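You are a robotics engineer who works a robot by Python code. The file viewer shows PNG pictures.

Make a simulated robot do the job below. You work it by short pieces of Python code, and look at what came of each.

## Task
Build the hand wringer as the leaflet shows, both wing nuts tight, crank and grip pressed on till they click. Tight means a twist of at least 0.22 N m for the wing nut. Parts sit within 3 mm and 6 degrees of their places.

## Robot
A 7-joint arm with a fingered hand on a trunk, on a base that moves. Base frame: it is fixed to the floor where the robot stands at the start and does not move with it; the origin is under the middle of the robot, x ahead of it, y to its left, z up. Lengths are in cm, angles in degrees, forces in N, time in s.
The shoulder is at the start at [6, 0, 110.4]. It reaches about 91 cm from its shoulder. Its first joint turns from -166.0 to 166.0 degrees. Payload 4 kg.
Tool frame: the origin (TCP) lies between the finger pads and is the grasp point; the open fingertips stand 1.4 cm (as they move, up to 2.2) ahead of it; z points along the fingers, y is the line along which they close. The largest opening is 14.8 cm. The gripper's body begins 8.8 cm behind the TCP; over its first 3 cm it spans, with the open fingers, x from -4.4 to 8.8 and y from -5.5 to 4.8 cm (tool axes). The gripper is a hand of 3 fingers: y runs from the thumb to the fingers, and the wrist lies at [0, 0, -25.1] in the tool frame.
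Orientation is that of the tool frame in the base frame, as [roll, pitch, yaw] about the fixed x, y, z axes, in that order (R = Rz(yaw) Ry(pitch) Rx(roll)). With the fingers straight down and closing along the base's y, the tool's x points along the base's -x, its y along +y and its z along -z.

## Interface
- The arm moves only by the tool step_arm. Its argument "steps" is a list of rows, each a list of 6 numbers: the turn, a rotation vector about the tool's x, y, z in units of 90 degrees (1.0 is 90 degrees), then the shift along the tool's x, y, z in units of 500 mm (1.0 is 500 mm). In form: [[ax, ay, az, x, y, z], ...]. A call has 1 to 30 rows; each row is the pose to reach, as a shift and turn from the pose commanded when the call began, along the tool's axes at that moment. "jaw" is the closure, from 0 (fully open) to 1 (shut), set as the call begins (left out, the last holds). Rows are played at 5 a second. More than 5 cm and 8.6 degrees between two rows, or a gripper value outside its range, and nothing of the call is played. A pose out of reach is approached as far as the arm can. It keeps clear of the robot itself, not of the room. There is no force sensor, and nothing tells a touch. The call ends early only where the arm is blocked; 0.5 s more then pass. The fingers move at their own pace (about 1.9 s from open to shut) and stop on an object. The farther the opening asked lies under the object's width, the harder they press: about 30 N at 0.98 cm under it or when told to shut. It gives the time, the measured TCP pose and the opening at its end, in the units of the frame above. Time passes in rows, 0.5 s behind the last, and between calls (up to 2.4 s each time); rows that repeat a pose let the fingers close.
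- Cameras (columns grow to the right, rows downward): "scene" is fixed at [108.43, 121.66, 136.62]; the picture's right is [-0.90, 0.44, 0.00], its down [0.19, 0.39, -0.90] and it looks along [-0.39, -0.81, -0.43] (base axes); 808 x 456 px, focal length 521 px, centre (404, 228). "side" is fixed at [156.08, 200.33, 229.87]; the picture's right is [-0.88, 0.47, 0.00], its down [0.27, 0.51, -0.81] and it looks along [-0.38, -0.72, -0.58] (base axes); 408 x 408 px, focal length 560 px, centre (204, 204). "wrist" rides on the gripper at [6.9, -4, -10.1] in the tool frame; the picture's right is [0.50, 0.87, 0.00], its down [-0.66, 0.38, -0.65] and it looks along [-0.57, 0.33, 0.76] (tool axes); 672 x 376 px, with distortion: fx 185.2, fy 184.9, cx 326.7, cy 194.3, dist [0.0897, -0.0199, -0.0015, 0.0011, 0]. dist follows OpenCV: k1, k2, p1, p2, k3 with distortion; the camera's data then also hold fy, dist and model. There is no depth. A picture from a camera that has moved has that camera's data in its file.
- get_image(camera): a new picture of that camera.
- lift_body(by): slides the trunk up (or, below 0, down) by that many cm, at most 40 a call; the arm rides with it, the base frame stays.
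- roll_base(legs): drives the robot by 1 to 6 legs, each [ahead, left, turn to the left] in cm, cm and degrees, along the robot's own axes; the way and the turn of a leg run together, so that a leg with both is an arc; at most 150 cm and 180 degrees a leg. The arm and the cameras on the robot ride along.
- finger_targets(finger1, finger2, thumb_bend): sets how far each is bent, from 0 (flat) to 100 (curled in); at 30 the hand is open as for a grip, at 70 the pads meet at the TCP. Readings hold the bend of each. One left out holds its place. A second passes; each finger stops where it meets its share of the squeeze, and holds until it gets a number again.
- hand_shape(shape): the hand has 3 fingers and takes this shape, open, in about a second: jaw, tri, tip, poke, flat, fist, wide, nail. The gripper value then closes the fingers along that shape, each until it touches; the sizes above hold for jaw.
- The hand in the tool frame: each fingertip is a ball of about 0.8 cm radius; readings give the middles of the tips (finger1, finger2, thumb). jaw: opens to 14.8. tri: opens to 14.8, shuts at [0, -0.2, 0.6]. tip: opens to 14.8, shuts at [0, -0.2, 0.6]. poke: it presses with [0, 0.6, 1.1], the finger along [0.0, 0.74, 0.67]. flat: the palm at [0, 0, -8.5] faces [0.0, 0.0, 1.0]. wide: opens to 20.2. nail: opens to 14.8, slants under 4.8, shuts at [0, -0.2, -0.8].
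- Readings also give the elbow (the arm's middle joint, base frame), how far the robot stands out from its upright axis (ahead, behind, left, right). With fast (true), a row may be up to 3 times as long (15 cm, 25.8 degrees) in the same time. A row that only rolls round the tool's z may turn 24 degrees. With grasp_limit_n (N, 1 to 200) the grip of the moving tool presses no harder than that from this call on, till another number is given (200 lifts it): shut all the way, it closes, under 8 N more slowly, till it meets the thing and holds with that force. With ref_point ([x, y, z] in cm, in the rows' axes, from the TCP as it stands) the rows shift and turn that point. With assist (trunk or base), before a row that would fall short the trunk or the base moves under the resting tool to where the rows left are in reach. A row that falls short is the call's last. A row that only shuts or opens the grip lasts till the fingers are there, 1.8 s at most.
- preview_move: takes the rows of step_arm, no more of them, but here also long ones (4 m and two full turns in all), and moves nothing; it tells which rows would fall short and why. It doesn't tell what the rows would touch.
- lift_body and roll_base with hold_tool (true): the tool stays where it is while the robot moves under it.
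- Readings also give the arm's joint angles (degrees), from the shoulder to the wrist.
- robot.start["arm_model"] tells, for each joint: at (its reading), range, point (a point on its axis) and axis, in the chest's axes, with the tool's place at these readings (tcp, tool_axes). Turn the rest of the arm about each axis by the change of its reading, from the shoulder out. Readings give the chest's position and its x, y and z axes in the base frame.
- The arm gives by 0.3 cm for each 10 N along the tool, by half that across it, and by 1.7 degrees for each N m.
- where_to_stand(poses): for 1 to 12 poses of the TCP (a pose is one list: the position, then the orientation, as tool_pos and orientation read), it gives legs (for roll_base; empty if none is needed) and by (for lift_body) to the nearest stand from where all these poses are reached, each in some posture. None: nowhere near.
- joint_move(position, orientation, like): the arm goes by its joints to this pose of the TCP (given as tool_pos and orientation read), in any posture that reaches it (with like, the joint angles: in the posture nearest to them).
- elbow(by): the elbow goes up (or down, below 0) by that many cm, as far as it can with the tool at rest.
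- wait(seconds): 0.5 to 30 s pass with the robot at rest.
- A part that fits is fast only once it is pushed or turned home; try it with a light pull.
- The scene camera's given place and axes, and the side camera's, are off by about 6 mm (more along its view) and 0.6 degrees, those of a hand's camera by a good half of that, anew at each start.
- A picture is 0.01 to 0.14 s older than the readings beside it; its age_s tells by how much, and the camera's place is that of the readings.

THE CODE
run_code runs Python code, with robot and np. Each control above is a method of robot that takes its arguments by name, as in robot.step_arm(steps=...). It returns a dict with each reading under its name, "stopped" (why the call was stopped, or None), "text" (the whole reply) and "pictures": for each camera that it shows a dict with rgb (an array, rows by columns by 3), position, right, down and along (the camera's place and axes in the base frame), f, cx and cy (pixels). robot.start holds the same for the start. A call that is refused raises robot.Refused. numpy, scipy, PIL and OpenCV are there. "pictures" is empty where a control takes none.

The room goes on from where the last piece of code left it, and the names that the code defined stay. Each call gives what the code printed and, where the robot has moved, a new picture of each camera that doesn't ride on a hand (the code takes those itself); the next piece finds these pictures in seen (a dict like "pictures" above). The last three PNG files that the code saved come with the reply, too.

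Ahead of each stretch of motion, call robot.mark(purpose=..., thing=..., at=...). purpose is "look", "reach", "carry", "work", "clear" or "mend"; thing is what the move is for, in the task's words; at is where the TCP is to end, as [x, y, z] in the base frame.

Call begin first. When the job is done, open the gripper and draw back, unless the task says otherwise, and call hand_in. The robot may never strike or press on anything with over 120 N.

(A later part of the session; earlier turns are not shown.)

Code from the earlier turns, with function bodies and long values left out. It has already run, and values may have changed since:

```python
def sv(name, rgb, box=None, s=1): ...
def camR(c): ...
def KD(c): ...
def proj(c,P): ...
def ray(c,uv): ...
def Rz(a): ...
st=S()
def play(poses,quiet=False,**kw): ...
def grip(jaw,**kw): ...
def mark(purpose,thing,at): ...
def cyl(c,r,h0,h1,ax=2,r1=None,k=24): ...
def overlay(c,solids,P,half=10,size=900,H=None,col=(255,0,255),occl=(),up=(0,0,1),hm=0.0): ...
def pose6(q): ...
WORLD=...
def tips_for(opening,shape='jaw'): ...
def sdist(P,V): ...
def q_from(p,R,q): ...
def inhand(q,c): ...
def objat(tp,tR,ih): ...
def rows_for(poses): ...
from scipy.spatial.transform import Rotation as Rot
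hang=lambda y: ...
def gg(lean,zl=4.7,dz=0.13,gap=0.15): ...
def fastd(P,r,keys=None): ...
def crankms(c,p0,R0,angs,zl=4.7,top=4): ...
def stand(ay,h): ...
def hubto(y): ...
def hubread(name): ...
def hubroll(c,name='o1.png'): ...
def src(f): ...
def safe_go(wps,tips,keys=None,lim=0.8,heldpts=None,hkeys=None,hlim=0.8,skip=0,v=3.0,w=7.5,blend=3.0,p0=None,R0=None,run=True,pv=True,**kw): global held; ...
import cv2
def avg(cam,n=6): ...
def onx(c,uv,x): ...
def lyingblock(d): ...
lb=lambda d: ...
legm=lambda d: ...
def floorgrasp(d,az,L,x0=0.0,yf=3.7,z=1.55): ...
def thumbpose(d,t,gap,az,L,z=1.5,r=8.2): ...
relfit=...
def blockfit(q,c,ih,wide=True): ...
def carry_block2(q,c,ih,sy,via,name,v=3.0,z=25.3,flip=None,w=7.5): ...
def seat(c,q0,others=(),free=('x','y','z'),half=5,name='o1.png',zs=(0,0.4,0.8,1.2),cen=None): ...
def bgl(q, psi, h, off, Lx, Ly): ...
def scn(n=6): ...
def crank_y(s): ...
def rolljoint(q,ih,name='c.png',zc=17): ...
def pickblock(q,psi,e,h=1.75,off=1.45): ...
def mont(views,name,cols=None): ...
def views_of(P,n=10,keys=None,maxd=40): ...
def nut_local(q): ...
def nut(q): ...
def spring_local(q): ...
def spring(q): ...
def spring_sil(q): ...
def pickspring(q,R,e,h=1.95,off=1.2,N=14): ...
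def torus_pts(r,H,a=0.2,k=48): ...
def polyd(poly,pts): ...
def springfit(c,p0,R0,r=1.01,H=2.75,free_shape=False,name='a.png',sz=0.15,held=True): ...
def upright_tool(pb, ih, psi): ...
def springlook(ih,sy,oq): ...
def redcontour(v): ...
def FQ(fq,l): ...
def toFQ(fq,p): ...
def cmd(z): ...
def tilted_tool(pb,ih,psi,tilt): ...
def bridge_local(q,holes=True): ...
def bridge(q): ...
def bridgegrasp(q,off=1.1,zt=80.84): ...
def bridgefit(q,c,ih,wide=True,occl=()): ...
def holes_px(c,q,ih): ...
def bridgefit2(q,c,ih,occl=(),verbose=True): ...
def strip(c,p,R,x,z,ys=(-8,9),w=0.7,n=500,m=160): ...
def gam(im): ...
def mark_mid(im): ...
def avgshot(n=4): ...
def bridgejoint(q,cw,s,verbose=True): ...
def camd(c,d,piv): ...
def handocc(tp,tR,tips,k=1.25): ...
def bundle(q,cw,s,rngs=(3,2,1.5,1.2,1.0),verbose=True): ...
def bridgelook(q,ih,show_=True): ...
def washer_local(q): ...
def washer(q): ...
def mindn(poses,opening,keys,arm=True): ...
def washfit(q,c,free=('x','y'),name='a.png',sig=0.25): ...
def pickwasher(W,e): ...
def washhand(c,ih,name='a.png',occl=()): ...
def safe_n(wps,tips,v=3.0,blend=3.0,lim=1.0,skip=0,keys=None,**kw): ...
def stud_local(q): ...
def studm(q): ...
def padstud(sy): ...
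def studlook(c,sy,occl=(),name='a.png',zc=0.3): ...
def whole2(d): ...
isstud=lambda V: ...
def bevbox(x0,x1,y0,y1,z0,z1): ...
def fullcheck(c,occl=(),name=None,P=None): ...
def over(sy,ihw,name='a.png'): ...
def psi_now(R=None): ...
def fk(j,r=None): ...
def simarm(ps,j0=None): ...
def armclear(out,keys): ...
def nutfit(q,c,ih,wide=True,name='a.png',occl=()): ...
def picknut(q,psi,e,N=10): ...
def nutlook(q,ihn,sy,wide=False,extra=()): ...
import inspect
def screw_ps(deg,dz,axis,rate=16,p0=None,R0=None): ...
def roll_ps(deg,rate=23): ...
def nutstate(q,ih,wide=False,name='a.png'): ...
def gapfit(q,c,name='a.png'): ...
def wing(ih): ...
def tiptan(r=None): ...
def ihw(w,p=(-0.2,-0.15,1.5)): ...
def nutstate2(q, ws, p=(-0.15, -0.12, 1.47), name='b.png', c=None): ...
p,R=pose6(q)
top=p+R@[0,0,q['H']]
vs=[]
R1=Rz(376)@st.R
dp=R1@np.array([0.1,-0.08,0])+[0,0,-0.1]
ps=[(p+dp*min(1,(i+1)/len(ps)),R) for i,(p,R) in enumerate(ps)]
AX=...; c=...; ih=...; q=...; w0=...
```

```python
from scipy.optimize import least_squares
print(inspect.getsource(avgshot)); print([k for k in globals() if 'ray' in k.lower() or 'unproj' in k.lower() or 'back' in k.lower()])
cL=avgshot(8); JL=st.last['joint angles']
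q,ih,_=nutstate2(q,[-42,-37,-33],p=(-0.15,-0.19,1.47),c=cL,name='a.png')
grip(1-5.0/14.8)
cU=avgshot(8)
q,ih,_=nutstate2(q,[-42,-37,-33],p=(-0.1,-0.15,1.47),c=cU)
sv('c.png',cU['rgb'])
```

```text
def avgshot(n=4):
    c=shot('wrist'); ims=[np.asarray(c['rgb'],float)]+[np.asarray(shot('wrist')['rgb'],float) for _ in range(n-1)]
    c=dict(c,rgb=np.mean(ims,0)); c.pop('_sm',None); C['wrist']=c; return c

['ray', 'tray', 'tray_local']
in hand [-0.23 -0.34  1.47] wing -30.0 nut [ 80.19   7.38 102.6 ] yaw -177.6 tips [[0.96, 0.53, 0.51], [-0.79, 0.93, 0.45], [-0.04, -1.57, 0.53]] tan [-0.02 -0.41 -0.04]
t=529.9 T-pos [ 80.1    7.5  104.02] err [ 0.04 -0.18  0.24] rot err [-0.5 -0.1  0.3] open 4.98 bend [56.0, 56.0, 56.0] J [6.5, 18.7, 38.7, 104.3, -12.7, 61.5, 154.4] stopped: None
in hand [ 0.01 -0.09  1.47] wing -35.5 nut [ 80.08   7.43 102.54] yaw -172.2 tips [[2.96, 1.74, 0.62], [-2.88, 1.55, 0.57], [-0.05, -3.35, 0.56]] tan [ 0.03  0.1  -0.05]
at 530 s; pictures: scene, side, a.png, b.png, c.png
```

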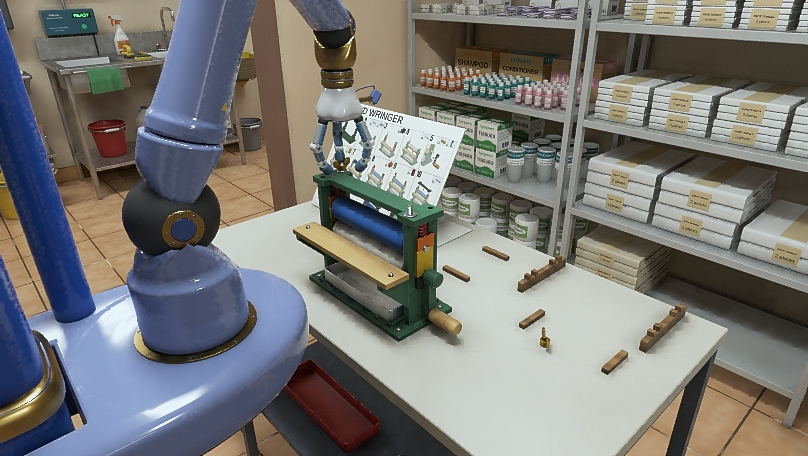

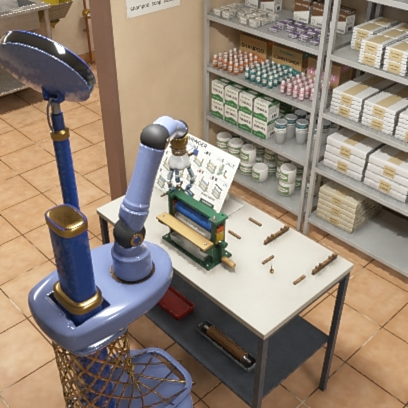

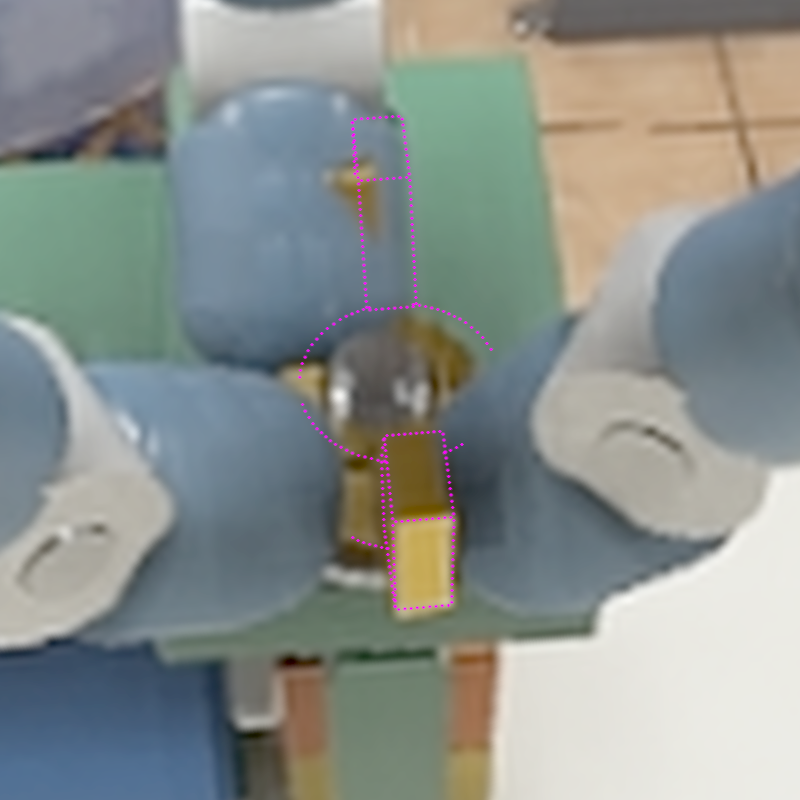

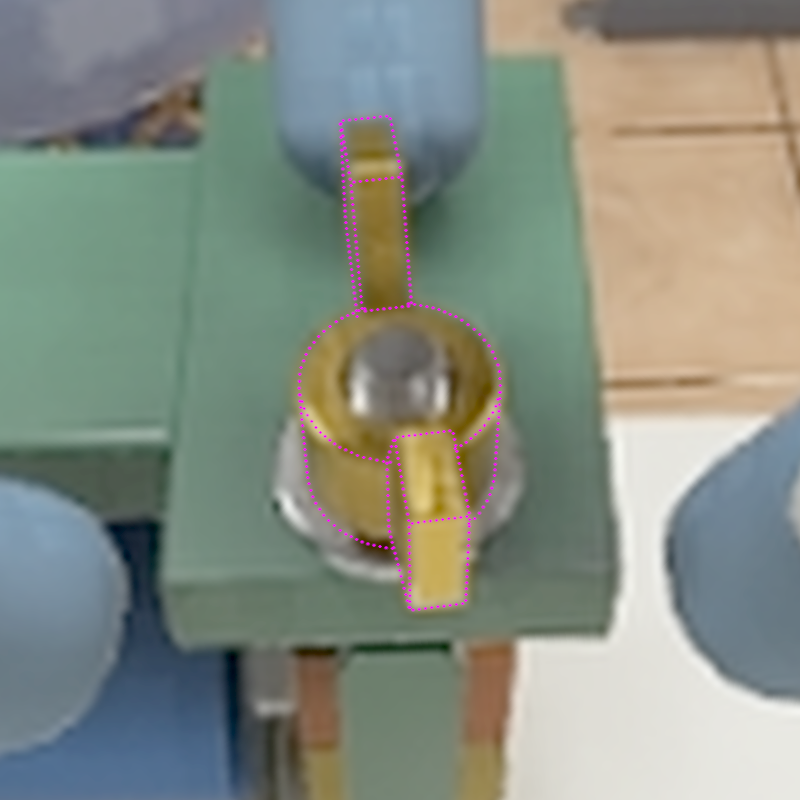

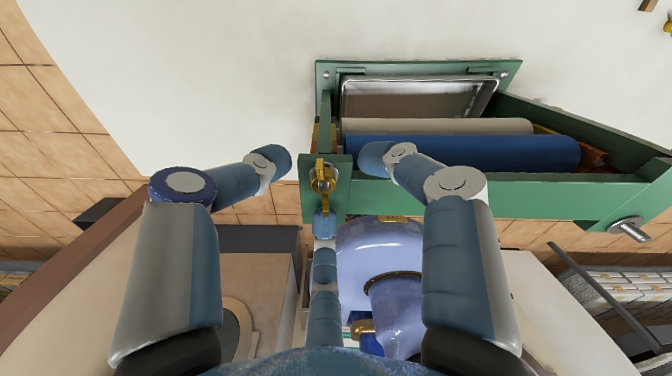

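```python
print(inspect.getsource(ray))
def camdelta(cA,cB,name=None):
    # motion of the wrist camera from picture A to B, from the static room
    g=lambda c: cv2.cvtColor(np.clip(c['rgb'],0,255).astype(np.uint8),cv2.COLOR_RGB2GRAY)
    A,B=g(cA),g(cB); B=np.clip(B*(A.mean()/B.mean()),0,255).astype(np.uint8)
    m=np.full(A.shape,255,np.uint8)
    cv2.fillPoly(m,[np.array([[95,376],[130,165],[240,135],[330,135],[420,130],[505,160],[540,376]])],0)
    p=cv2.goodFeaturesToTrack(A,500,0.003,6,mask=m,blockSize=5)
    p1,s,e=cv2.calcOpticalFlowPyrLK(A,B,p,None,winSize=(13,13),maxLevel=2,criteria=(3,50,0.001))
    p0,s2,e=cv2.calcOpticalFlowPyrLK(B,A,p1,None,winSize=(13,13),maxLevel=2,criteria=(3,50,0.001))
    ok=(s[:,0]==1)&(np.linalg.norm(p0-p,axis=2)[:,0]<0.1); p=p[ok,0]; p1=p1[ok,0]
    D0=np.array([ray(cA,*u) for u in p]); D1=np.array([ray(cA,*u) for u in p1])
    if D0.ndim==3: D0=D0[:,-1]; D1=D1[:,-1]
    D0/=np.linalg.norm(D0,axis=1)[:,None]; D1/=np.linalg.norm(D1,axis=1)[:,None]
    o=np.array(cA['position'],float); inv=np.full(len(p),1/150.)
    sols=[V for k in WORLD if k in('table','frame','leaflet','tray','board') or k.startswith('in_') for V in WORLD[k]]
    ts=np.r_[np.arange(12,40,1.0),np.arange(40,70,2.0)]
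    P=(o+D0[:,None]*ts[None,:,None]).reshape(-1,3); d=np.min([sdist(P,V) for V in sols],0).reshape(len(p),-1)
    hit=d<1.0; h=hit.any(1); inv[h]=1/ts[hit.argmax(1)[h]]
    def res(x):
        Q=D0-inv[:,None]*x[3:]; Q/=np.linalg.norm(Q,axis=1)[:,None]
        return (np.degrees(Rot.from_rotvec(-np.radians(x[:3])).apply(Q)-D1)).ravel()
    r=least_squares(res,np.zeros(6),loss='cauchy',f_scale=0.03); sg=np.median(abs(r.fun))*1.5
    sd=np.sqrt(np.diag(np.linalg.inv(r.jac.T@r.jac)))*sg
    print('camera turned',r.x[:3].round(3),'+-',sd[:3].round(3),'moved',r.x[3:].round(3),'n',len(p),'near',h.sum(),'res',round(sg,3))
    if name:
        im=np.clip(cA['rgb'],0,255).astype(np.uint8).copy(); im=cv2.resize(im,None,fx=2,fy=2)
        for u,v,hh in zip(p,p1,h): cv2.line(im,tuple((u*2).astype(int)),tuple((u*2+(v-u)*20).astype(int)),(255,0,0) if hh else (255,0,255),1); cv2.circle(im,tuple((u*2).astype(int)),2,(0,255,0),-1)
        sv(name,im)
    return r.x
x=camdelta(cL,cU,'a.png')
```

```text
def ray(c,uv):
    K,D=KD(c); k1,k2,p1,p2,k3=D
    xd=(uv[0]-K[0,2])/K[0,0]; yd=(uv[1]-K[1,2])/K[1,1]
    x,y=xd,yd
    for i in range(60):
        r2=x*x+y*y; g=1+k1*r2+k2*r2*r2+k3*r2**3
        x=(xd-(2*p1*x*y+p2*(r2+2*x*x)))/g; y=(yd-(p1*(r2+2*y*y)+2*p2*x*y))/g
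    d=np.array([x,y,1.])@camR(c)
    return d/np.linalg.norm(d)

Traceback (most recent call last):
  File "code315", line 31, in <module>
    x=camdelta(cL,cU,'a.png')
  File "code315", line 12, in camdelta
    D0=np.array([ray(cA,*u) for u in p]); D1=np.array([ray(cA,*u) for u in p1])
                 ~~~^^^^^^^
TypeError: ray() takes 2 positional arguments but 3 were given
at 530 s; pictures: none, as the robot has not moved
```

```python
def camdelta(cA,cB,name=None):
    g=lambda c: cv2.cvtColor(np.clip(c['rgb'],0,255).astype(np.uint8),cv2.COLOR_RGB2GRAY)
    A,B=g(cA),g(cB); B=np.clip(B*(A.mean()/B.mean()),0,255).astype(np.uint8)
    m=np.full(A.shape,255,np.uint8)
    cv2.fillPoly(m,[np.array([[95,376],[130,165],[240,135],[330,135],[420,130],[505,160],[540,376]],np.int32)],0)
    p=cv2.goodFeaturesToTrack(A,500,0.003,6,mask=m,blockSize=5)
    p1,s,e=cv2.calcOpticalFlowPyrLK(A,B,p,None,winSize=(13,13),maxLevel=1,criteria=(3,50,0.001))
    p0,s2,e=cv2.calcOpticalFlowPyrLK(B,A,p1,None,winSize=(13,13),maxLevel=1,criteria=(3,50,0.001))
    ok=(s[:,0]==1)&(np.linalg.norm(p0-p,axis=2)[:,0]<0.1); p=p[ok,0]; p1=p1[ok,0]
    D0=np.array([ray(cA,u.astype(float)) for u in p]); D1=np.array([ray(cA,u.astype(float)) for u in p1])
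    o=np.array(cA['position'],float); inv=np.full(len(p),1/150.)
    sols=[V for k in WORLD if k in('table','frame','leaflet','tray','board') or k.startswith('in_') for V in WORLD[k]]
    ts=np.r_[np.arange(12,40,1.0),np.arange(40,70,2.0)]
    P=(o+D0[:,None]*ts[None,:,None]).reshape(-1,3); d=np.min([sdist(P,V) for V in sols],0).reshape(len(p),-1)
    hit=d<0.7; h=hit.any(1); inv[h]=1/(ts[hit.argmax(1)[h]]+0.4)
    def res(x):
        Q=D0-inv[:,None]*x[3:]; Q/=np.linalg.norm(Q,axis=1)[:,None]
        return (np.degrees(Rot.from_rotvec(-np.radians(x[:3])).apply(Q)-D1)).ravel()
    r=least_squares(res,np.zeros(6),loss='soft_l1',f_scale=0.05)
    r=least_squares(res,r.x,loss='cauchy',f_scale=0.03); sg=np.median(abs(r.fun))*1.5
    sd=np.sqrt(np.diag(np.linalg.inv(r.jac.T@r.jac)))*sg
    print('camera turned',r.x[:3].round(3),'+-',sd[:3].round(3),'moved',r.x[3:].round(3),'n',len(p),'near',h.sum(),'res',round(sg,3))
    if name:
        im=np.clip(cA['rgb'],0,255).astype(np.uint8).copy(); im=cv2.resize(im,None,fx=2,fy=2)
        for u,v,hh in zip(p,p1,h): cv2.line(im,tuple(int(a) for a in u*2),tuple(int(a) for a in u*2+(v-u)*20),(255,0,0) if hh else (255,0,255),1); cv2.circle(im,tuple(int(a) for a in u*2),2,(0,255,0),-1)
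        sv(name,im)
    return r.x
x=camdelta(cL,cU,'a.png')
```

```text
camera turned [ 0.076 -0.063 -0.018] +- [0.002 0.004 0.002] moved [ 0.035 -0.167 -0.011] n 230 near 95 res 0.017
at 530 s; pictures: a.png
```

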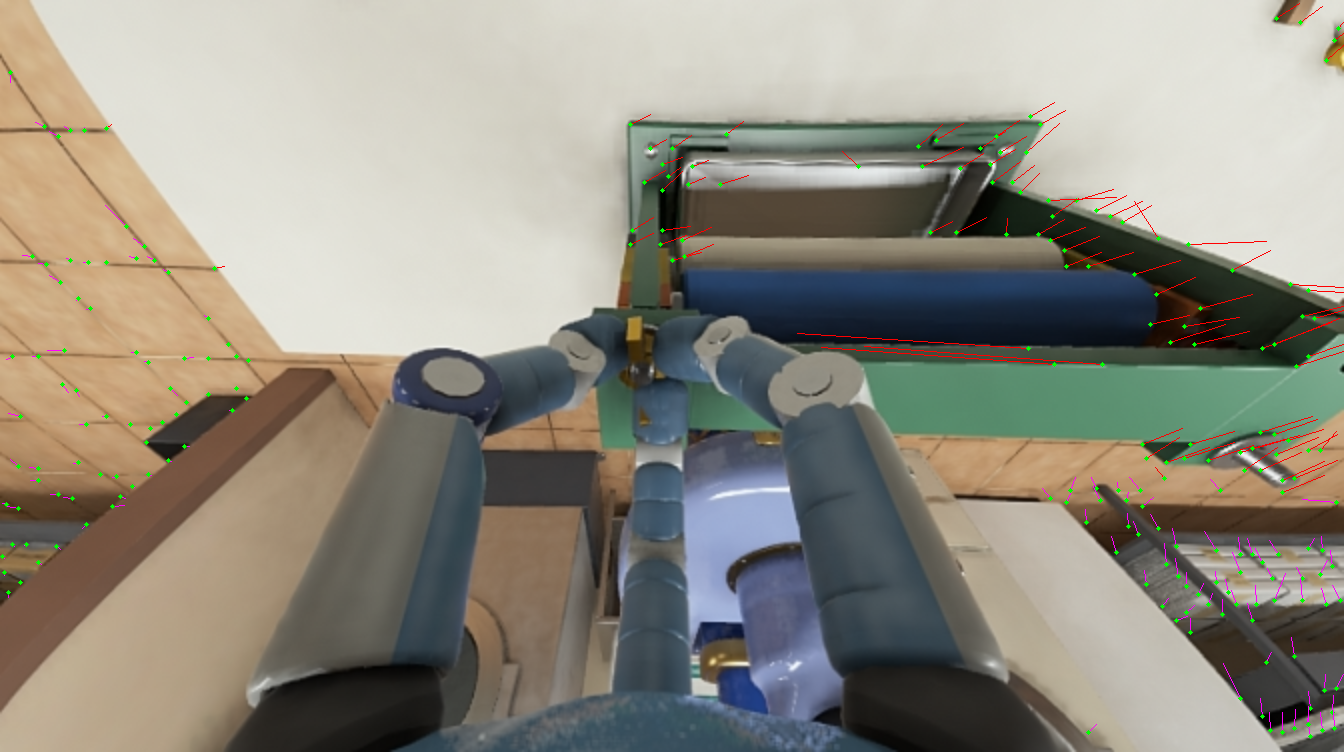

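```python
def fork_ps(ih,theta_extra=0,wt=104,A=np.array([0.87,-0.5,2.05]),rate=20):
    # roll the open hand back till the wings lie at wt in the tool frame; the nut's foot ends at A (tool frame)
    th=(wt-wing(ih))%180+theta_extra
    Pn=st.p+st.R@ih[0]
    n=int(np.ceil(th/rate+1)); w=np.ones(n); w[0]=.55; w[-1]=.45; s=np.cumsum(w)/w.sum(); ps=[]
    for t in s:
        R=Rz(th*t)@st.R; k=np.clip(1-(1-t)*th/50,0,1)
        off=np.r_[ih[0][:2]*(1-t)+A[:2]*k, ih[0][2]+(A[2]-ih[0][2])*t]
        ps.append((Pn-R@off,R))
    return ps,Pn,th
ih=(np.array([-0.03,-0.09,1.47]),ih[1])
ps,Pn,th=fork_ps(ih); print(th,Pn,simarm(ps)[-1][0].round(0))
NL=nut(q_from(Pn,st.R@ih[1],q))
print([round(float(min(sdist(p+tips_for(5.0)@R.T,V).min() for V in NL))-0.8,2) for p,R in ps])
p,R=ps[-1]; print([round(float(min(sdist(p+tips_for(o)@R.T,V).min() for V in NL))-0.8,2) for o in (5,4,3,2.4)])
mark('work','wing nut',p)
play(ps,fast=True)
q,ih,c=nutstate2(q,[99,104,109],p=(0.87,-0.5,2.05))
```

```text
139.4636561014959 [ 80.05    7.582 102.314] [ 26.  31.  68. 103. -31.  68.  29.]
[0.47, 0.76, 0.54, 0.51, 0.71, 0.25, 0.25, 0.58]
[0.58, 0.39, 0.27, 0.1]
t=532.0 T-pos [ 79.35   8.17 104.61] err [ 0.08 -0.04  0.25] rot err [-0.4 -0.1  0.5] open 4.98 bend [56.0, 56.0, 56.0] J [28.6, 32.2, 71.5, 102.8, -32.5, 69.1, 30.4] stopped: None
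in hand [ 0.92 -0.55  2.17] wing 104.3 nut [ 80.2    7.43 102.5 ] yaw -172.3 tips [[2.96, 1.74, 0.62], [-2.88, 1.55, 0.57], [-0.05, -3.35, 0.56]] tan [ 0.03  0.1  -0.05]
at 532 s; pictures: scene, side, b.png
```

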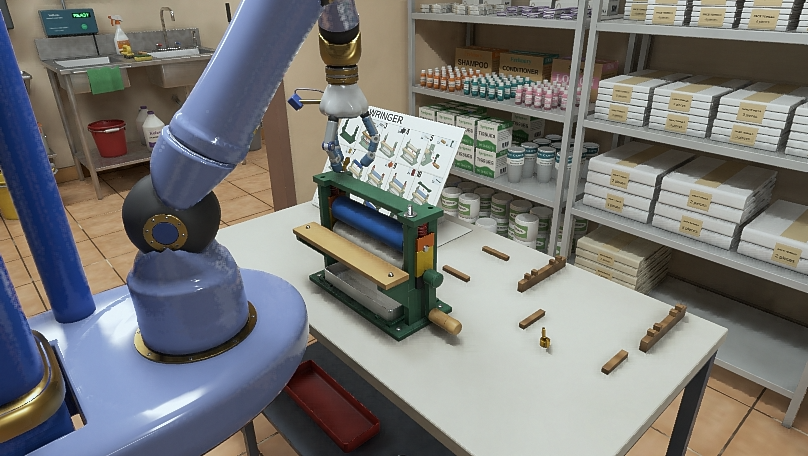

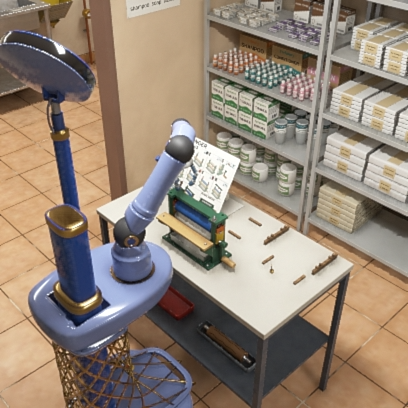

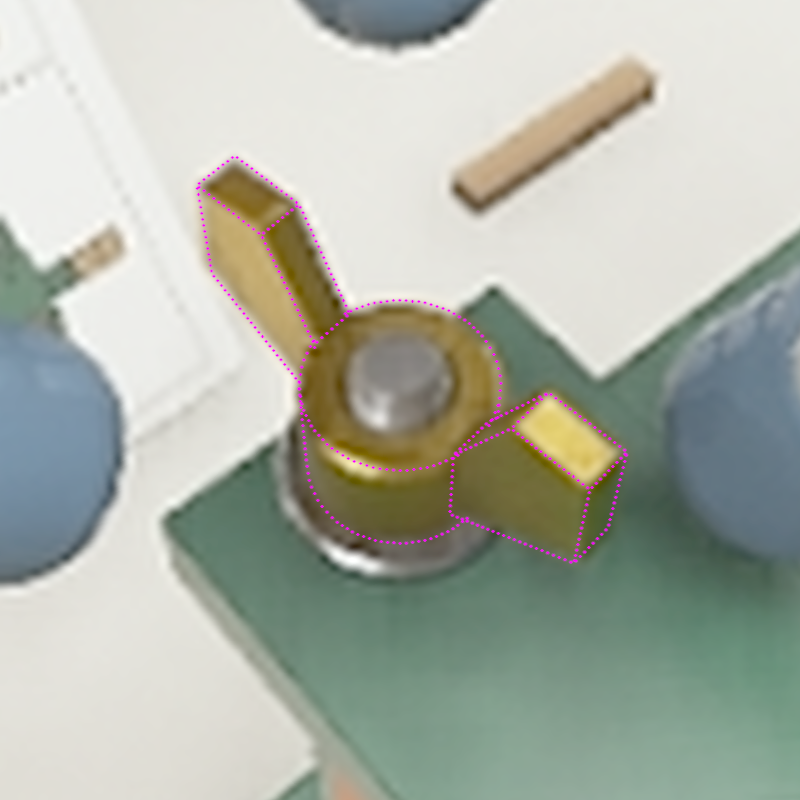

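```python
grip(1-2.4/14.8,grasp_limit_n=40)
q,ih,c=nutstate2(q,[99,104,109],p=tuple(ih[0]),name='a.png'); cF0=c
AX=(st.p+st.R@np.array([0.9,-0.52,0]))[:2]
LOG=[]
def twist(a,ws=None):
    global q,ih,c
    w0=wing(ih); y0=q['yaw']
    play(screw_ps(a,0,AX,rate=6))
    q,ih,c=nutstate2(q,list(np.linspace(w0-a,w0,max(2,int(a/6)+1))),p=tuple(ih[0]))
    T=np.array(st.last['fingertips']); n=np.array([-np.sin(np.radians(wing(ih))),np.cos(np.radians(wing(ih)))])
    pen=[1.01-abs((T[i,:2]-ih[0][:2])@n) for i in (0,2)]
    print('nut turned %.1f of %.0f'%(-((q['yaw']-y0+90)%180-90),a),'pad sink',np.round(pen,2)); LOG.append((a,q['yaw'],pen,c))
twist(22)
```

```text
t=533.5 T-pos [ 79.35   8.18 104.6 ] err [ 0.09 -0.03  0.24] rot err [-0.4 -0.1  0.2] open 2.51 bend [63.0, 64.0, 63.0] J [28.6, 32.1, 71.4, 102.8, -32.4, 69.1, 30.6] stopped: None
in hand [ 0.91 -0.52  2.21] wing 103.7 nut [ 80.21   7.46 102.46] yaw -172.0 tips [[1.8, 1.02, 0.61], [-1.66, 1.01, 0.65], [-0.04, -2.04, 0.67]] tan [-0.02 -0.04 -0.04]
t=535.0 T-pos [ 79.72   8.54 104.65] err [0.15 0.07 0.29] rot err [-0.4  0.1  0.7] open 2.42 bend [63.0, 70.0, 64.0] J [26.7, 27.8, 66.0, 103.7, -27.4, 66.5, 47.9] stopped: None
in hand [ 0.94 -0.57  2.22] wing 82.7 nut [ 80.24   7.48 102.41] yaw -172.5 tips [[1.9, 0.91, 0.66], [-0.98, 0.52, 0.22], [0.04, -1.6, 0.41]] tan [-0.16  0.04  0.04]
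nut turned 0.5 of 22 pad sink [0.25 0.25]
at 535 s; pictures: scene, side, a.png, b.png
```

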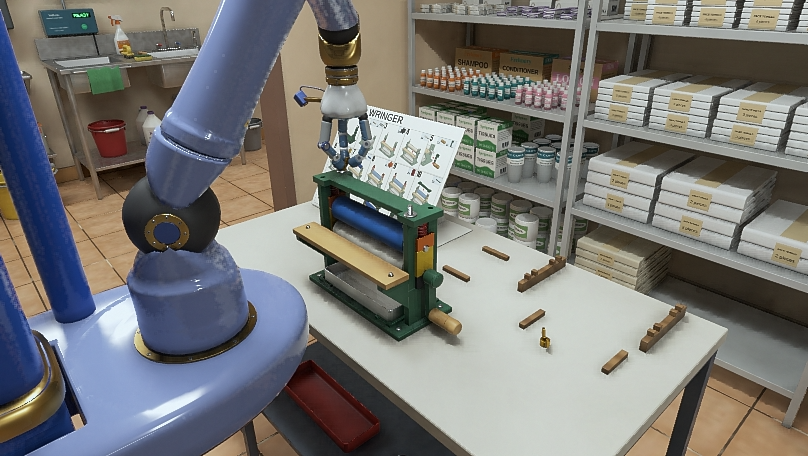

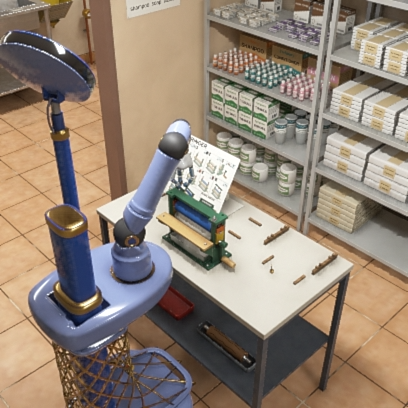

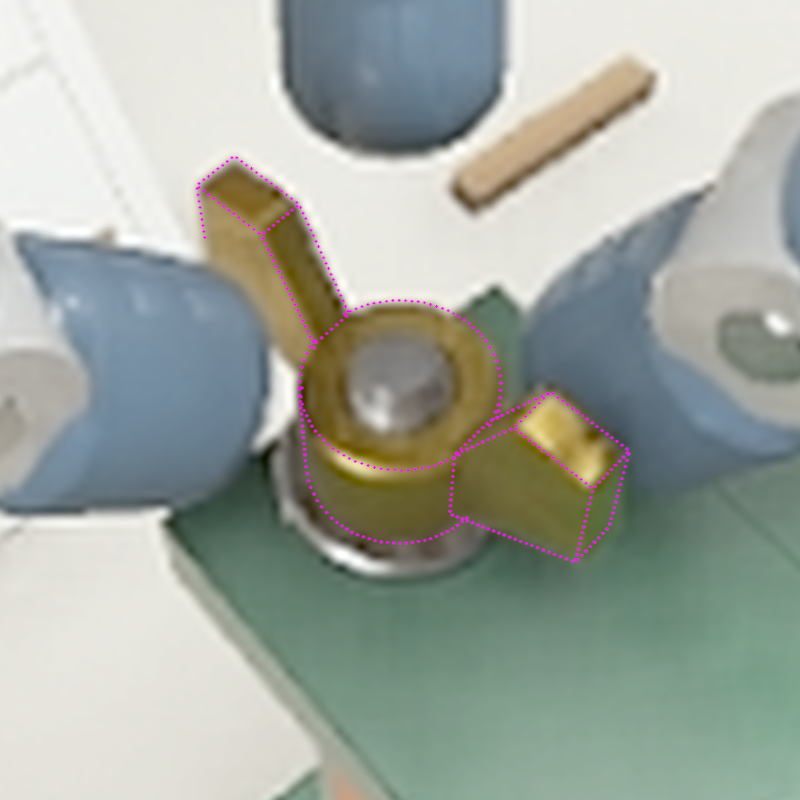

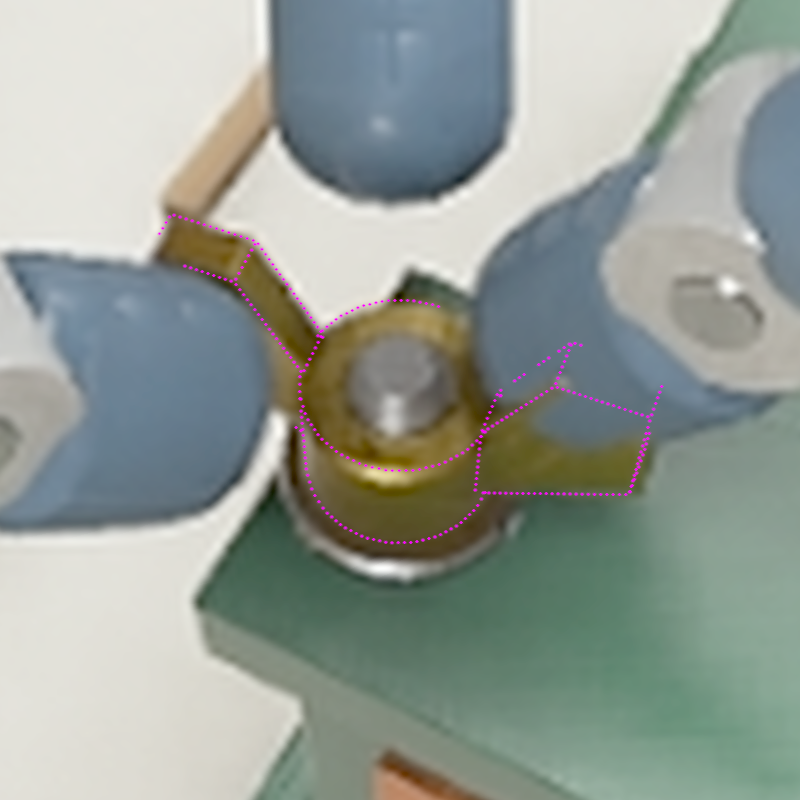

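```python
def rays(c,uv):
    K,D=KD(c); x=cv2.undistortPointsIter(np.asarray(uv,np.float64).reshape(-1,1,2),K,np.array(D,float),None,None,(3,100,1e-10))[:,0]
    d=np.c_[x,np.ones(len(x))]@camR(c); return d/np.linalg.norm(d,axis=1)[:,None]
def camrot(cA,cB,name=None):
    # true rotation of the camera from A to B by the epipolar constraint
    g=lambda c: cv2.cvtColor(np.clip(c['rgb'],0,255).astype(np.uint8),cv2.COLOR_RGB2GRAY)
    A,B=g(cA),g(cB); H,W=A.shape
    hand=np.zeros(A.shape,np.uint8); cv2.fillPoly(hand,[np.array([[85,376],[125,160],[240,130],[330,130],[420,125],[510,155],[550,376]],np.int32)],255)
    U,V=np.meshgrid(np.arange(W),np.arange(H)); D=rays(cA,np.c_[U.ravel(),V.ravel()])
    oA,oB=np.array(cA['position'],float),np.array(cB['position'],float)
    uv=proj(cB,oA+D*70).astype(np.float32); Q=D@camR(cB).T; uv[(Q[:,2]<0.3)]=-50
    mx,my=uv[:,0].reshape(H,W),uv[:,1].reshape(H,W)
    Bw=cv2.remap(B,mx,my,cv2.INTER_CUBIC); bad=cv2.remap(hand,mx,my,cv2.INTER_NEAREST,borderValue=255)
    m=cv2.erode(255-np.maximum(bad,hand),np.ones((11,11),np.uint8))
    Bw=np.clip(Bw*(A[m>0].mean()/Bw[m>0].mean()),0,255).astype(np.uint8)
    p=cv2.goodFeaturesToTrack(A,600,0.005,5,mask=m,blockSize=5)
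    p1,s,e=cv2.calcOpticalFlowPyrLK(A,Bw,p,None,winSize=(11,11),maxLevel=2,criteria=(3,50,0.001))
    p0,s2,e=cv2.calcOpticalFlowPyrLK(Bw,A,p1,None,winSize=(11,11),maxLevel=2,criteria=(3,50,0.001))
    ok=(s[:,0]==1)&(np.linalg.norm(p0-p,axis=2)[:,0]<0.15); p=p[ok,0]; p1=p1[ok,0]
    D0=rays(cA,p); D1=oA+rays(cA,p1)*70-oB; D1/=np.linalg.norm(D1,axis=1)[:,None]; t0=oB-oA
    def res(x):
        t=t0+x[3:]; n=np.cross(t,D0); n/=np.linalg.norm(n,axis=1)[:,None]
        return np.r_[np.degrees((Rot.from_rotvec(np.radians(x[:3])).apply(D1)*n).sum(1)),x[3:]*0.2]
    r=least_squares(res,np.zeros(6),loss='soft_l1',f_scale=0.1); r=least_squares(res,r.x,loss='cauchy',f_scale=0.05)
    sg=np.median(abs(r.fun))*1.5; sd=np.sqrt(np.diag(np.linalg.inv(r.jac.T@r.jac)))*sg
    Rt=Rot.from_rotvec(np.radians(r.x[:3])).as_matrix()@cB['tool'][1]@cA['tool'][1].T
    rv=np.degrees(Rot.from_matrix(Rt).as_rotvec()); print('true turn',rv.round(3),'+-',sd[:3].round(3),'n',len(p),'res',round(sg,3),'dt',r.x[3:].round(2))
    return rv
camrot(cF0,LOG[0][3])
```

```text
true turn [ -0.804   0.969 -21.481] +- [0.133 0.18  0.036] n 38 res 0.022 dt [ 0.05 -0.02 -0.62]
at 535 s; pictures: none, as the robot has not moved
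```

```python
src=inspect.getsource(camrot)
src=src.replace("600,0.005,5","900,0.0005,4").replace("x[3:]*0.2","x[3:]*0.6").replace("loss='cauchy',f_scale=0.05","loss='soft_l1',f_scale=0.03").replace("<0.15","<0.25")
src=src.replace("    return rv","    if name:\n        im=cv2.resize(np.clip(cA['rgb'],0,255).astype(np.uint8),None,fx=2,fy=2)\n        for u,v,e in zip(p,p1,r.fun): cv2.line(im,tuple(int(a) for a in u*2),tuple(int(a) for a in v*2),(255,0,0),1); cv2.circle(im,tuple(int(a) for a in u*2),2,(0,255,0) if abs(e)<0.08 else (255,0,255),-1)\n        sv(name,im)\n    return rv")
CAMROT_SRC=src; exec(src)
camrot(cF0,LOG[0][3],'a.png'); camrot(LOG[0][3],cF0,'b.png')
```

```text
true turn [ -0.307   0.605 -21.681] +- [0.16  0.211 0.056] n 60 res 0.046 dt [ 0.13 -0.08 -0.28]
true turn [-0.108 -0.092 21.653] +- [0.106 0.133 0.069] n 76 res 0.028 dt [-0.05  0.07 -0.04]
at 535 s; pictures: a.png, b.png
```

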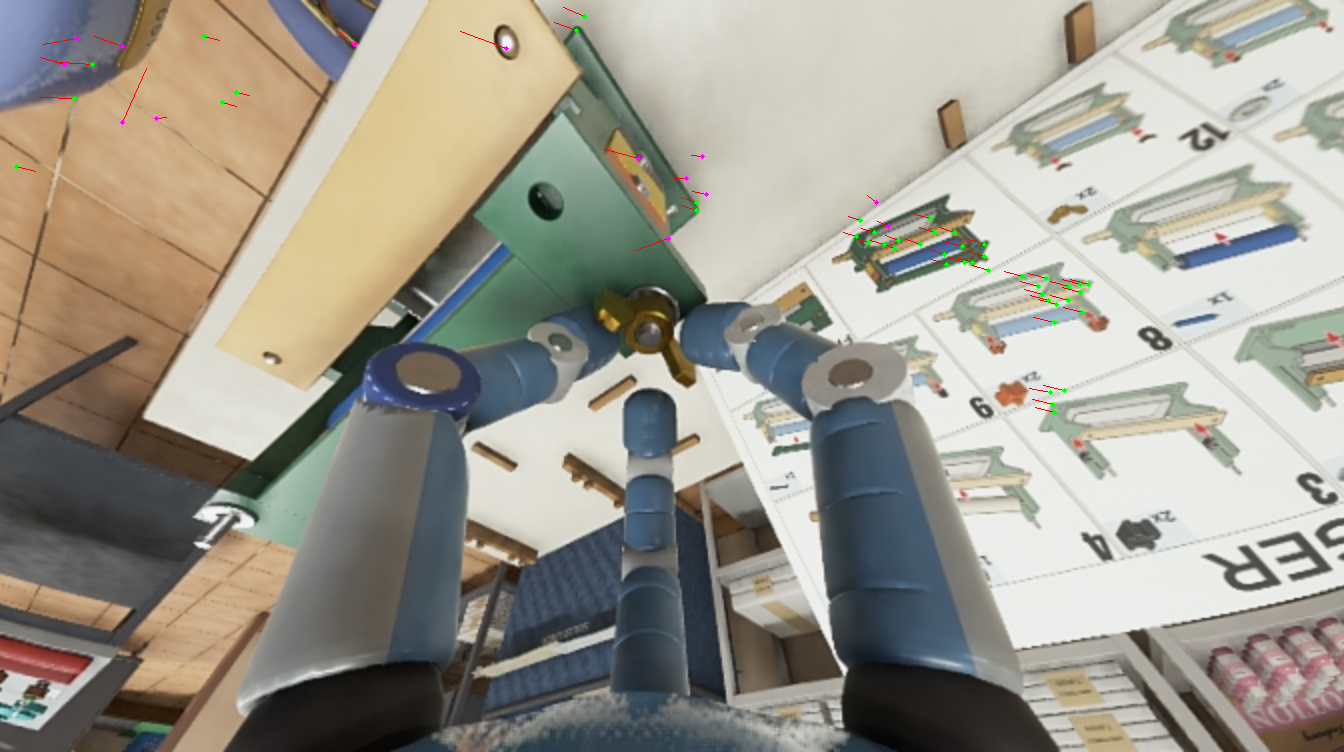

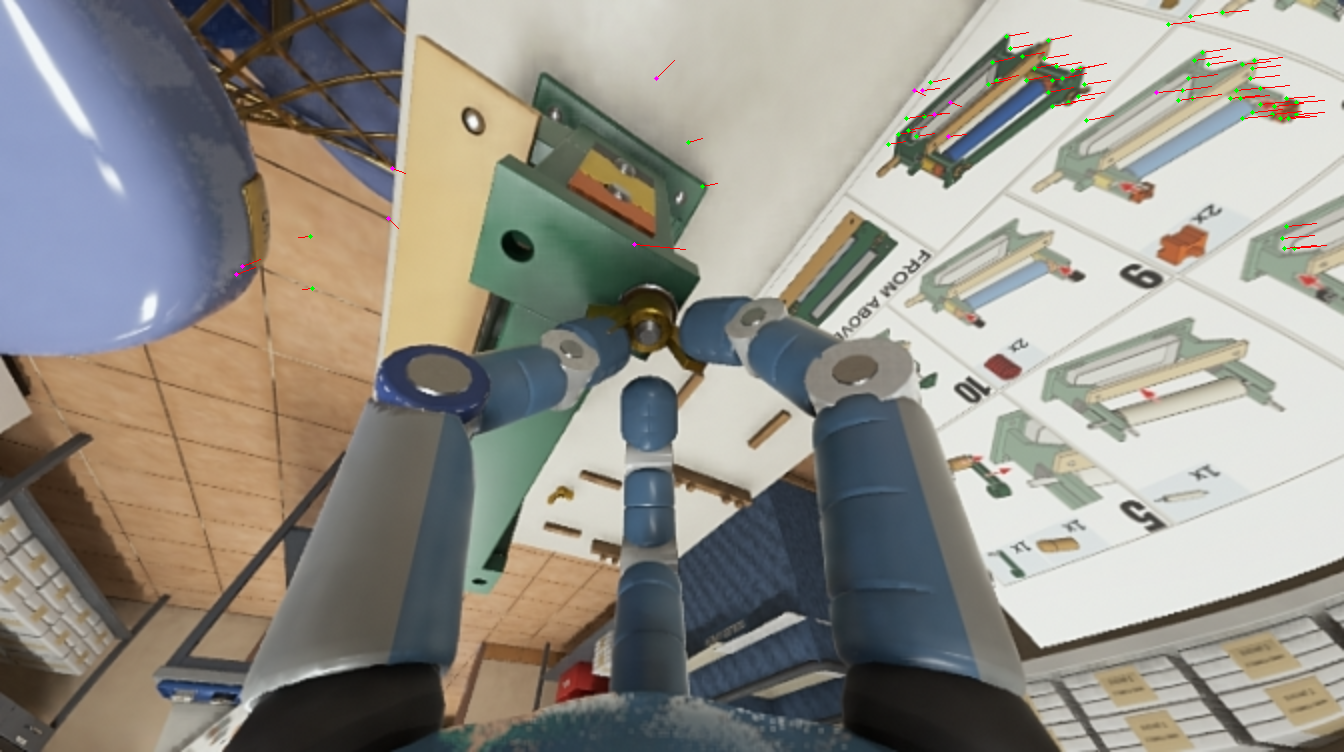

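```python
cp=c
for k in range(2):
    twist(7); camrot(cp,c); cp=c
    if max(LOG[-1][2])>0.55: break
```

```text
t=536.0 T-pos [ 79.64   8.76 104.73] err [-0.04  0.24  0.37] rot err [-0.1 -0.2  0.7] open 2.48 bend [61.0, 65.0, 64.0] J [25.6, 26.6, 64.0, 103.6, -25.9, 66.3, 53.7] stopped: None
in hand [ 1.17 -0.75  2.12] wing 78.2 nut [ 80.23   7.38 102.62] yaw -175.0 tips [[2.29, 0.82, 0.56], [-1.66, 0.85, 0.48], [-0.02, -1.61, 0.45]] tan [-0.43  0.09 -0.02]
nut turned 2.5 of 7 pad sink [0.23 0.02]
true turn [ 0.227 -0.191 -7.063] +- [0.003 0.005 0.004] n 407 res 0.018 dt [ 0.01 -0.05 -0.06]
t=537.1 T-pos [ 79.89   8.82 104.58] err [0.09 0.26 0.22] rot err [-0.2  0.   0.5] open 2.52 bend [61.0, 66.0, 64.0] J [25.6, 25.9, 63.4, 104.2, -25.3, 65.7, 60.2] stopped: None
in hand [ 1.28 -0.8   2.05] wing 77.6 nut [ 80.35   7.35 102.52] yaw 178.5 tips [[2.29, 0.82, 0.56], [-1.34, 0.8, 0.59], [0.0, -1.65, 0.38]] tan [-0.43 -0.02  0.  ]
nut turned 6.6 of 7 pad sink [ 0.37 -0.06]
true turn [ 0.003  0.083 -7.028] +- [0.005 0.005 0.004] n 428 res 0.021 dt [ 0.   -0.01  0.14]
at 537 s; pictures: scene, side, b.png
```

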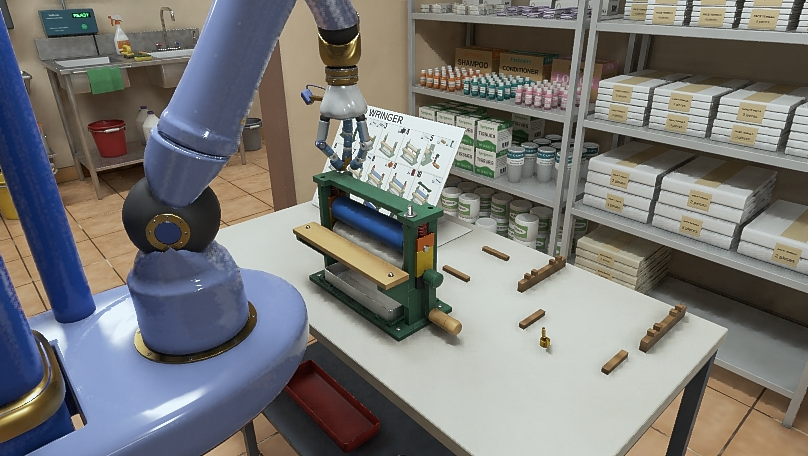

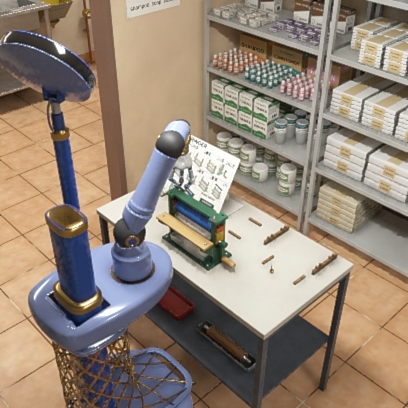

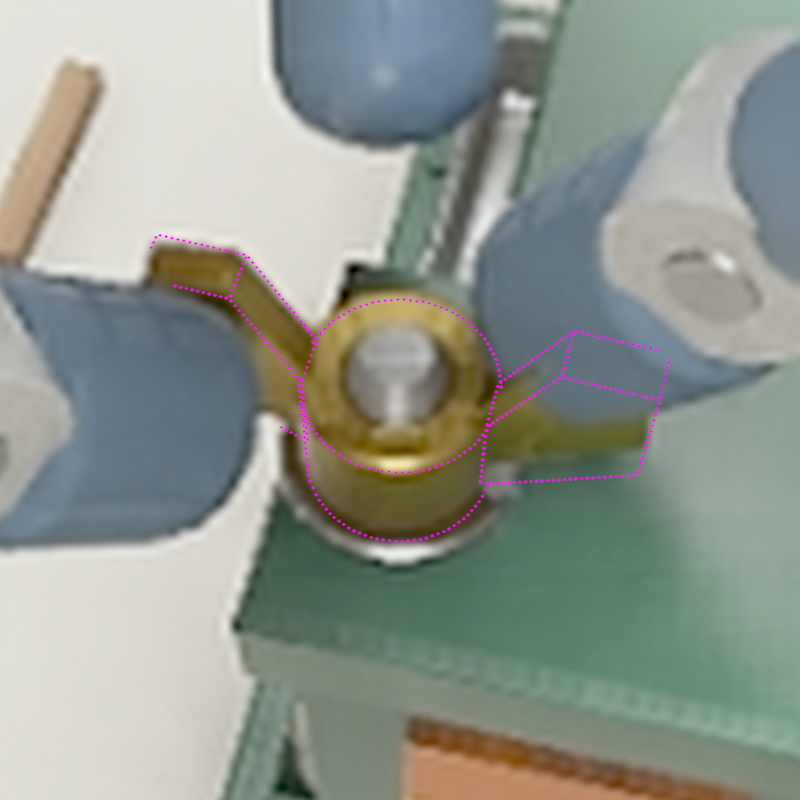

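```python
def nutang(c,ws,p,name=None,hm=0.3):
    import io,contextlib
    tp,tR=c['tool']; ih=ihw(np.mean(ws),p); qq=q_from(*objat(tp,tR,ih),q)
    S=[(dx,dy,0,0,0,g) for g in np.array(ws)-np.mean(ws) for dx,dy in((0,0),(0.15,0),(-0.15,0),(0,0.15),(0,-0.15))]
    with contextlib.redirect_stdout(io.StringIO()):
        pb,Rb=relfit(nut_local(qq),c,ih,S,pv=np.array([0,0,1.2]),rngs=(3,2,1.2),hm=hm,prior=dict(a=0.4,b=0.4,g=10,z=0.05))
    qq=q_from(pb,Rb,qq); ih=inhand(qq,c); print('in hand',ih[0].round(2),'wing %.1f'%wing(ih),'nut',pose6(qq)[0].round(2),'yaw %.1f'%qq['yaw'])
    return qq,ih,overlay(c,nut(qq),pb+Rb@[0,0,1.0],2.8,600,hm=hm)
vs=[]
for (a,y,pen,cc),w,p in zip(LOG,(82,76,72),((0.94,-0.57,2.2),(1.15,-0.7,2.2),(1.15,-0.7,2.15))):
    qq,ii,v=nutang(cc,[w-4,w,w+4],p); vs.append(v)
mont(vs,'a.png',3)
```

```text
in hand [ 0.91 -0.65  2.19] wing 80.9 nut [ 80.32   7.51 102.44] yaw -170.7
in hand [ 1.06 -0.74  2.2 ] wing 74.7 nut [ 80.23   7.49 102.55] yaw -171.5
in hand [ 1.12 -0.73  2.16] wing 73.8 nut [ 80.32   7.53 102.42] yaw -177.8
at 537 s; pictures: a.png
```

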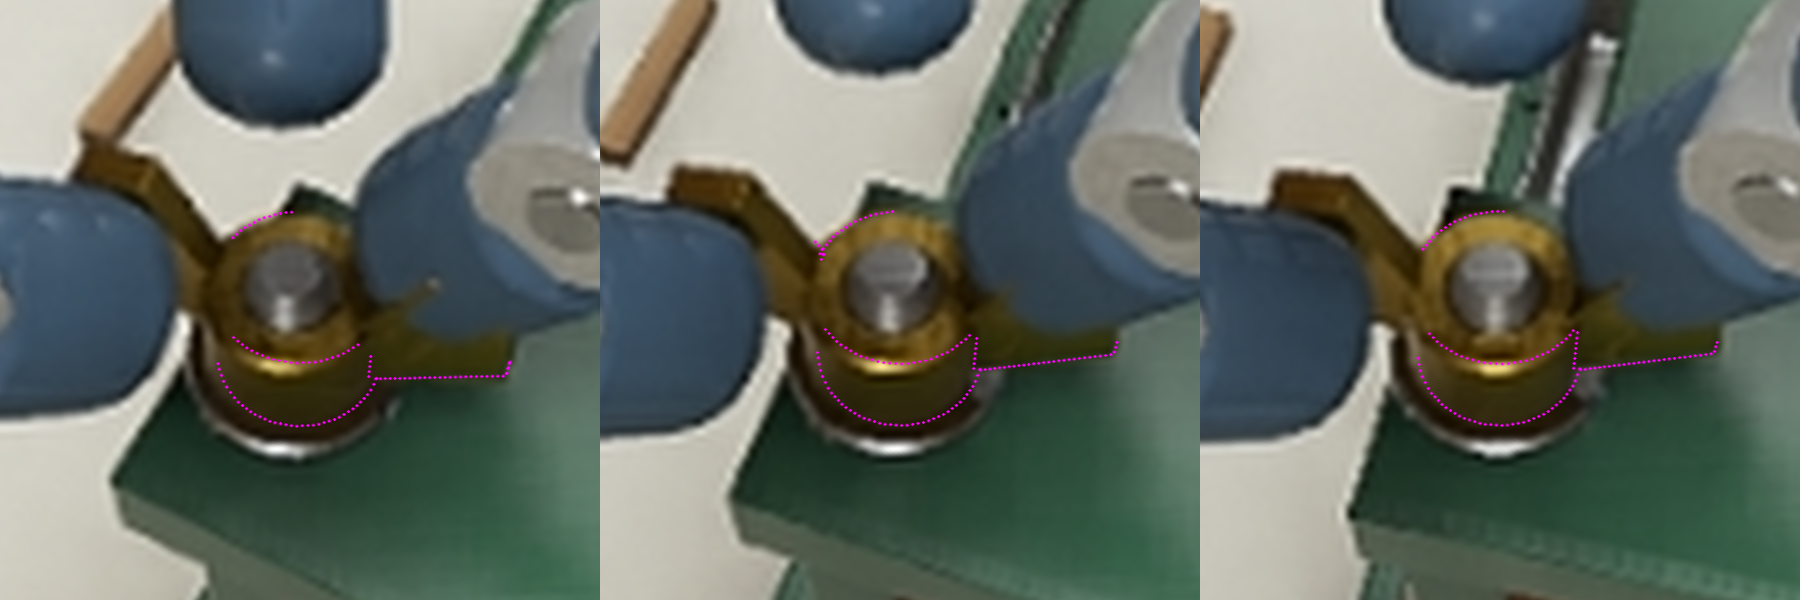

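```python
q,ih=qq,ii
def twist2(a):
    global q,ih,c,cp
    w0=wing(ih); y0=q['yaw']
    play(screw_ps(a,0,AX,rate=6)); c=avgshot(4)
    q,ih,v=nutang(c,list(np.linspace(w0-a,w0,3)),tuple(ih[0]))
    rv=camrot(cp,c); cp=c
    print('   nut turned %.1f of %.0f'%(-((q['yaw']-y0+90)%180-90),a),'tips',st.last['fingertips'],'tan',tiptan()); LOG.append((a,q['yaw'],None,c)); return v
vs=[]
for k in range(3):
    w0=wing(ih); vs.append(twist2(10))
    if wing(ih)<66: break
mont(vs,'a.png',3)
```

```text
t=538.1 T-pos [ 80.11   8.96 104.58] err [0.13 0.37 0.22] rot err [0.  0.1 0.5] open 2.48 bend [61.0, 67.0, 64.0] J [24.2, 24.0, 60.8, 104.7, -23.2, 64.8, 68.5] stopped: None
in hand [ 1.21 -0.73  2.17] wing 69.7 nut [ 80.25   7.49 102.48] yaw 176.3
true turn [ 0.2    0.004 -9.982] +- [0.012 0.017 0.009] n 293 res 0.029 dt [-0.    0.   -0.06]
   nut turned 5.9 of 10 tips [[2.5, 0.65, 0.57], [-1.26, 0.83, 0.43], [0.01, -1.63, 0.41]] tan [-0.69 -0.09  0.01]
t=539.0 T-pos [ 80.34   8.97 104.68] err [0.17 0.37 0.32] rot err [-0.1 -0.4  1. ] open 2.48 bend [60.0, 65.0, 64.0] J [22.7, 22.8, 58.3, 104.9, -21.2, 64.5, 76.5] stopped: None
in hand [ 1.35 -0.67  2.18] wing 67.0 nut [ 80.16   7.48 102.52] yaw 169.5
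true turn [-0.002 -0.401 -9.466] +- [0.011 0.019 0.012] n 336 res 0.035 dt [ 0.   0.  -0.1]
   nut turned 6.8 of 10 tips [[2.75, 0.71, 0.53], [-1.43, 0.9, 0.48], [0.04, -1.49, 0.44]] tan [-0.76 -0.06  0.04]
t=539.9 T-pos [ 80.72   9.04 104.56] err [0.38 0.47 0.2 ] rot err [-0.1 -0.1  1.2] open 2.46 bend [59.0, 65.0, 65.0] J [21.2, 21.3, 55.8, 105.5, -19.3, 63.7, 84.9] stopped: None
in hand [ 1.38 -0.66  2.19] wing 66.3 nut [ 80.2    7.54 102.43] yaw 160.3
true turn [-0.02  -0.039 -9.959] +- [0.007 0.014 0.009] n 362 res 0.032 dt [-0.01 -0.03  0.1 ]
   nut turned 9.2 of 10 tips [[2.72, 0.62, 0.69], [-1.43, 0.9, 0.48], [0.04, -1.49, 0.44]] tan [-0.82 -0.06  0.04]
at 540 s; pictures: scene, side, a.png
```

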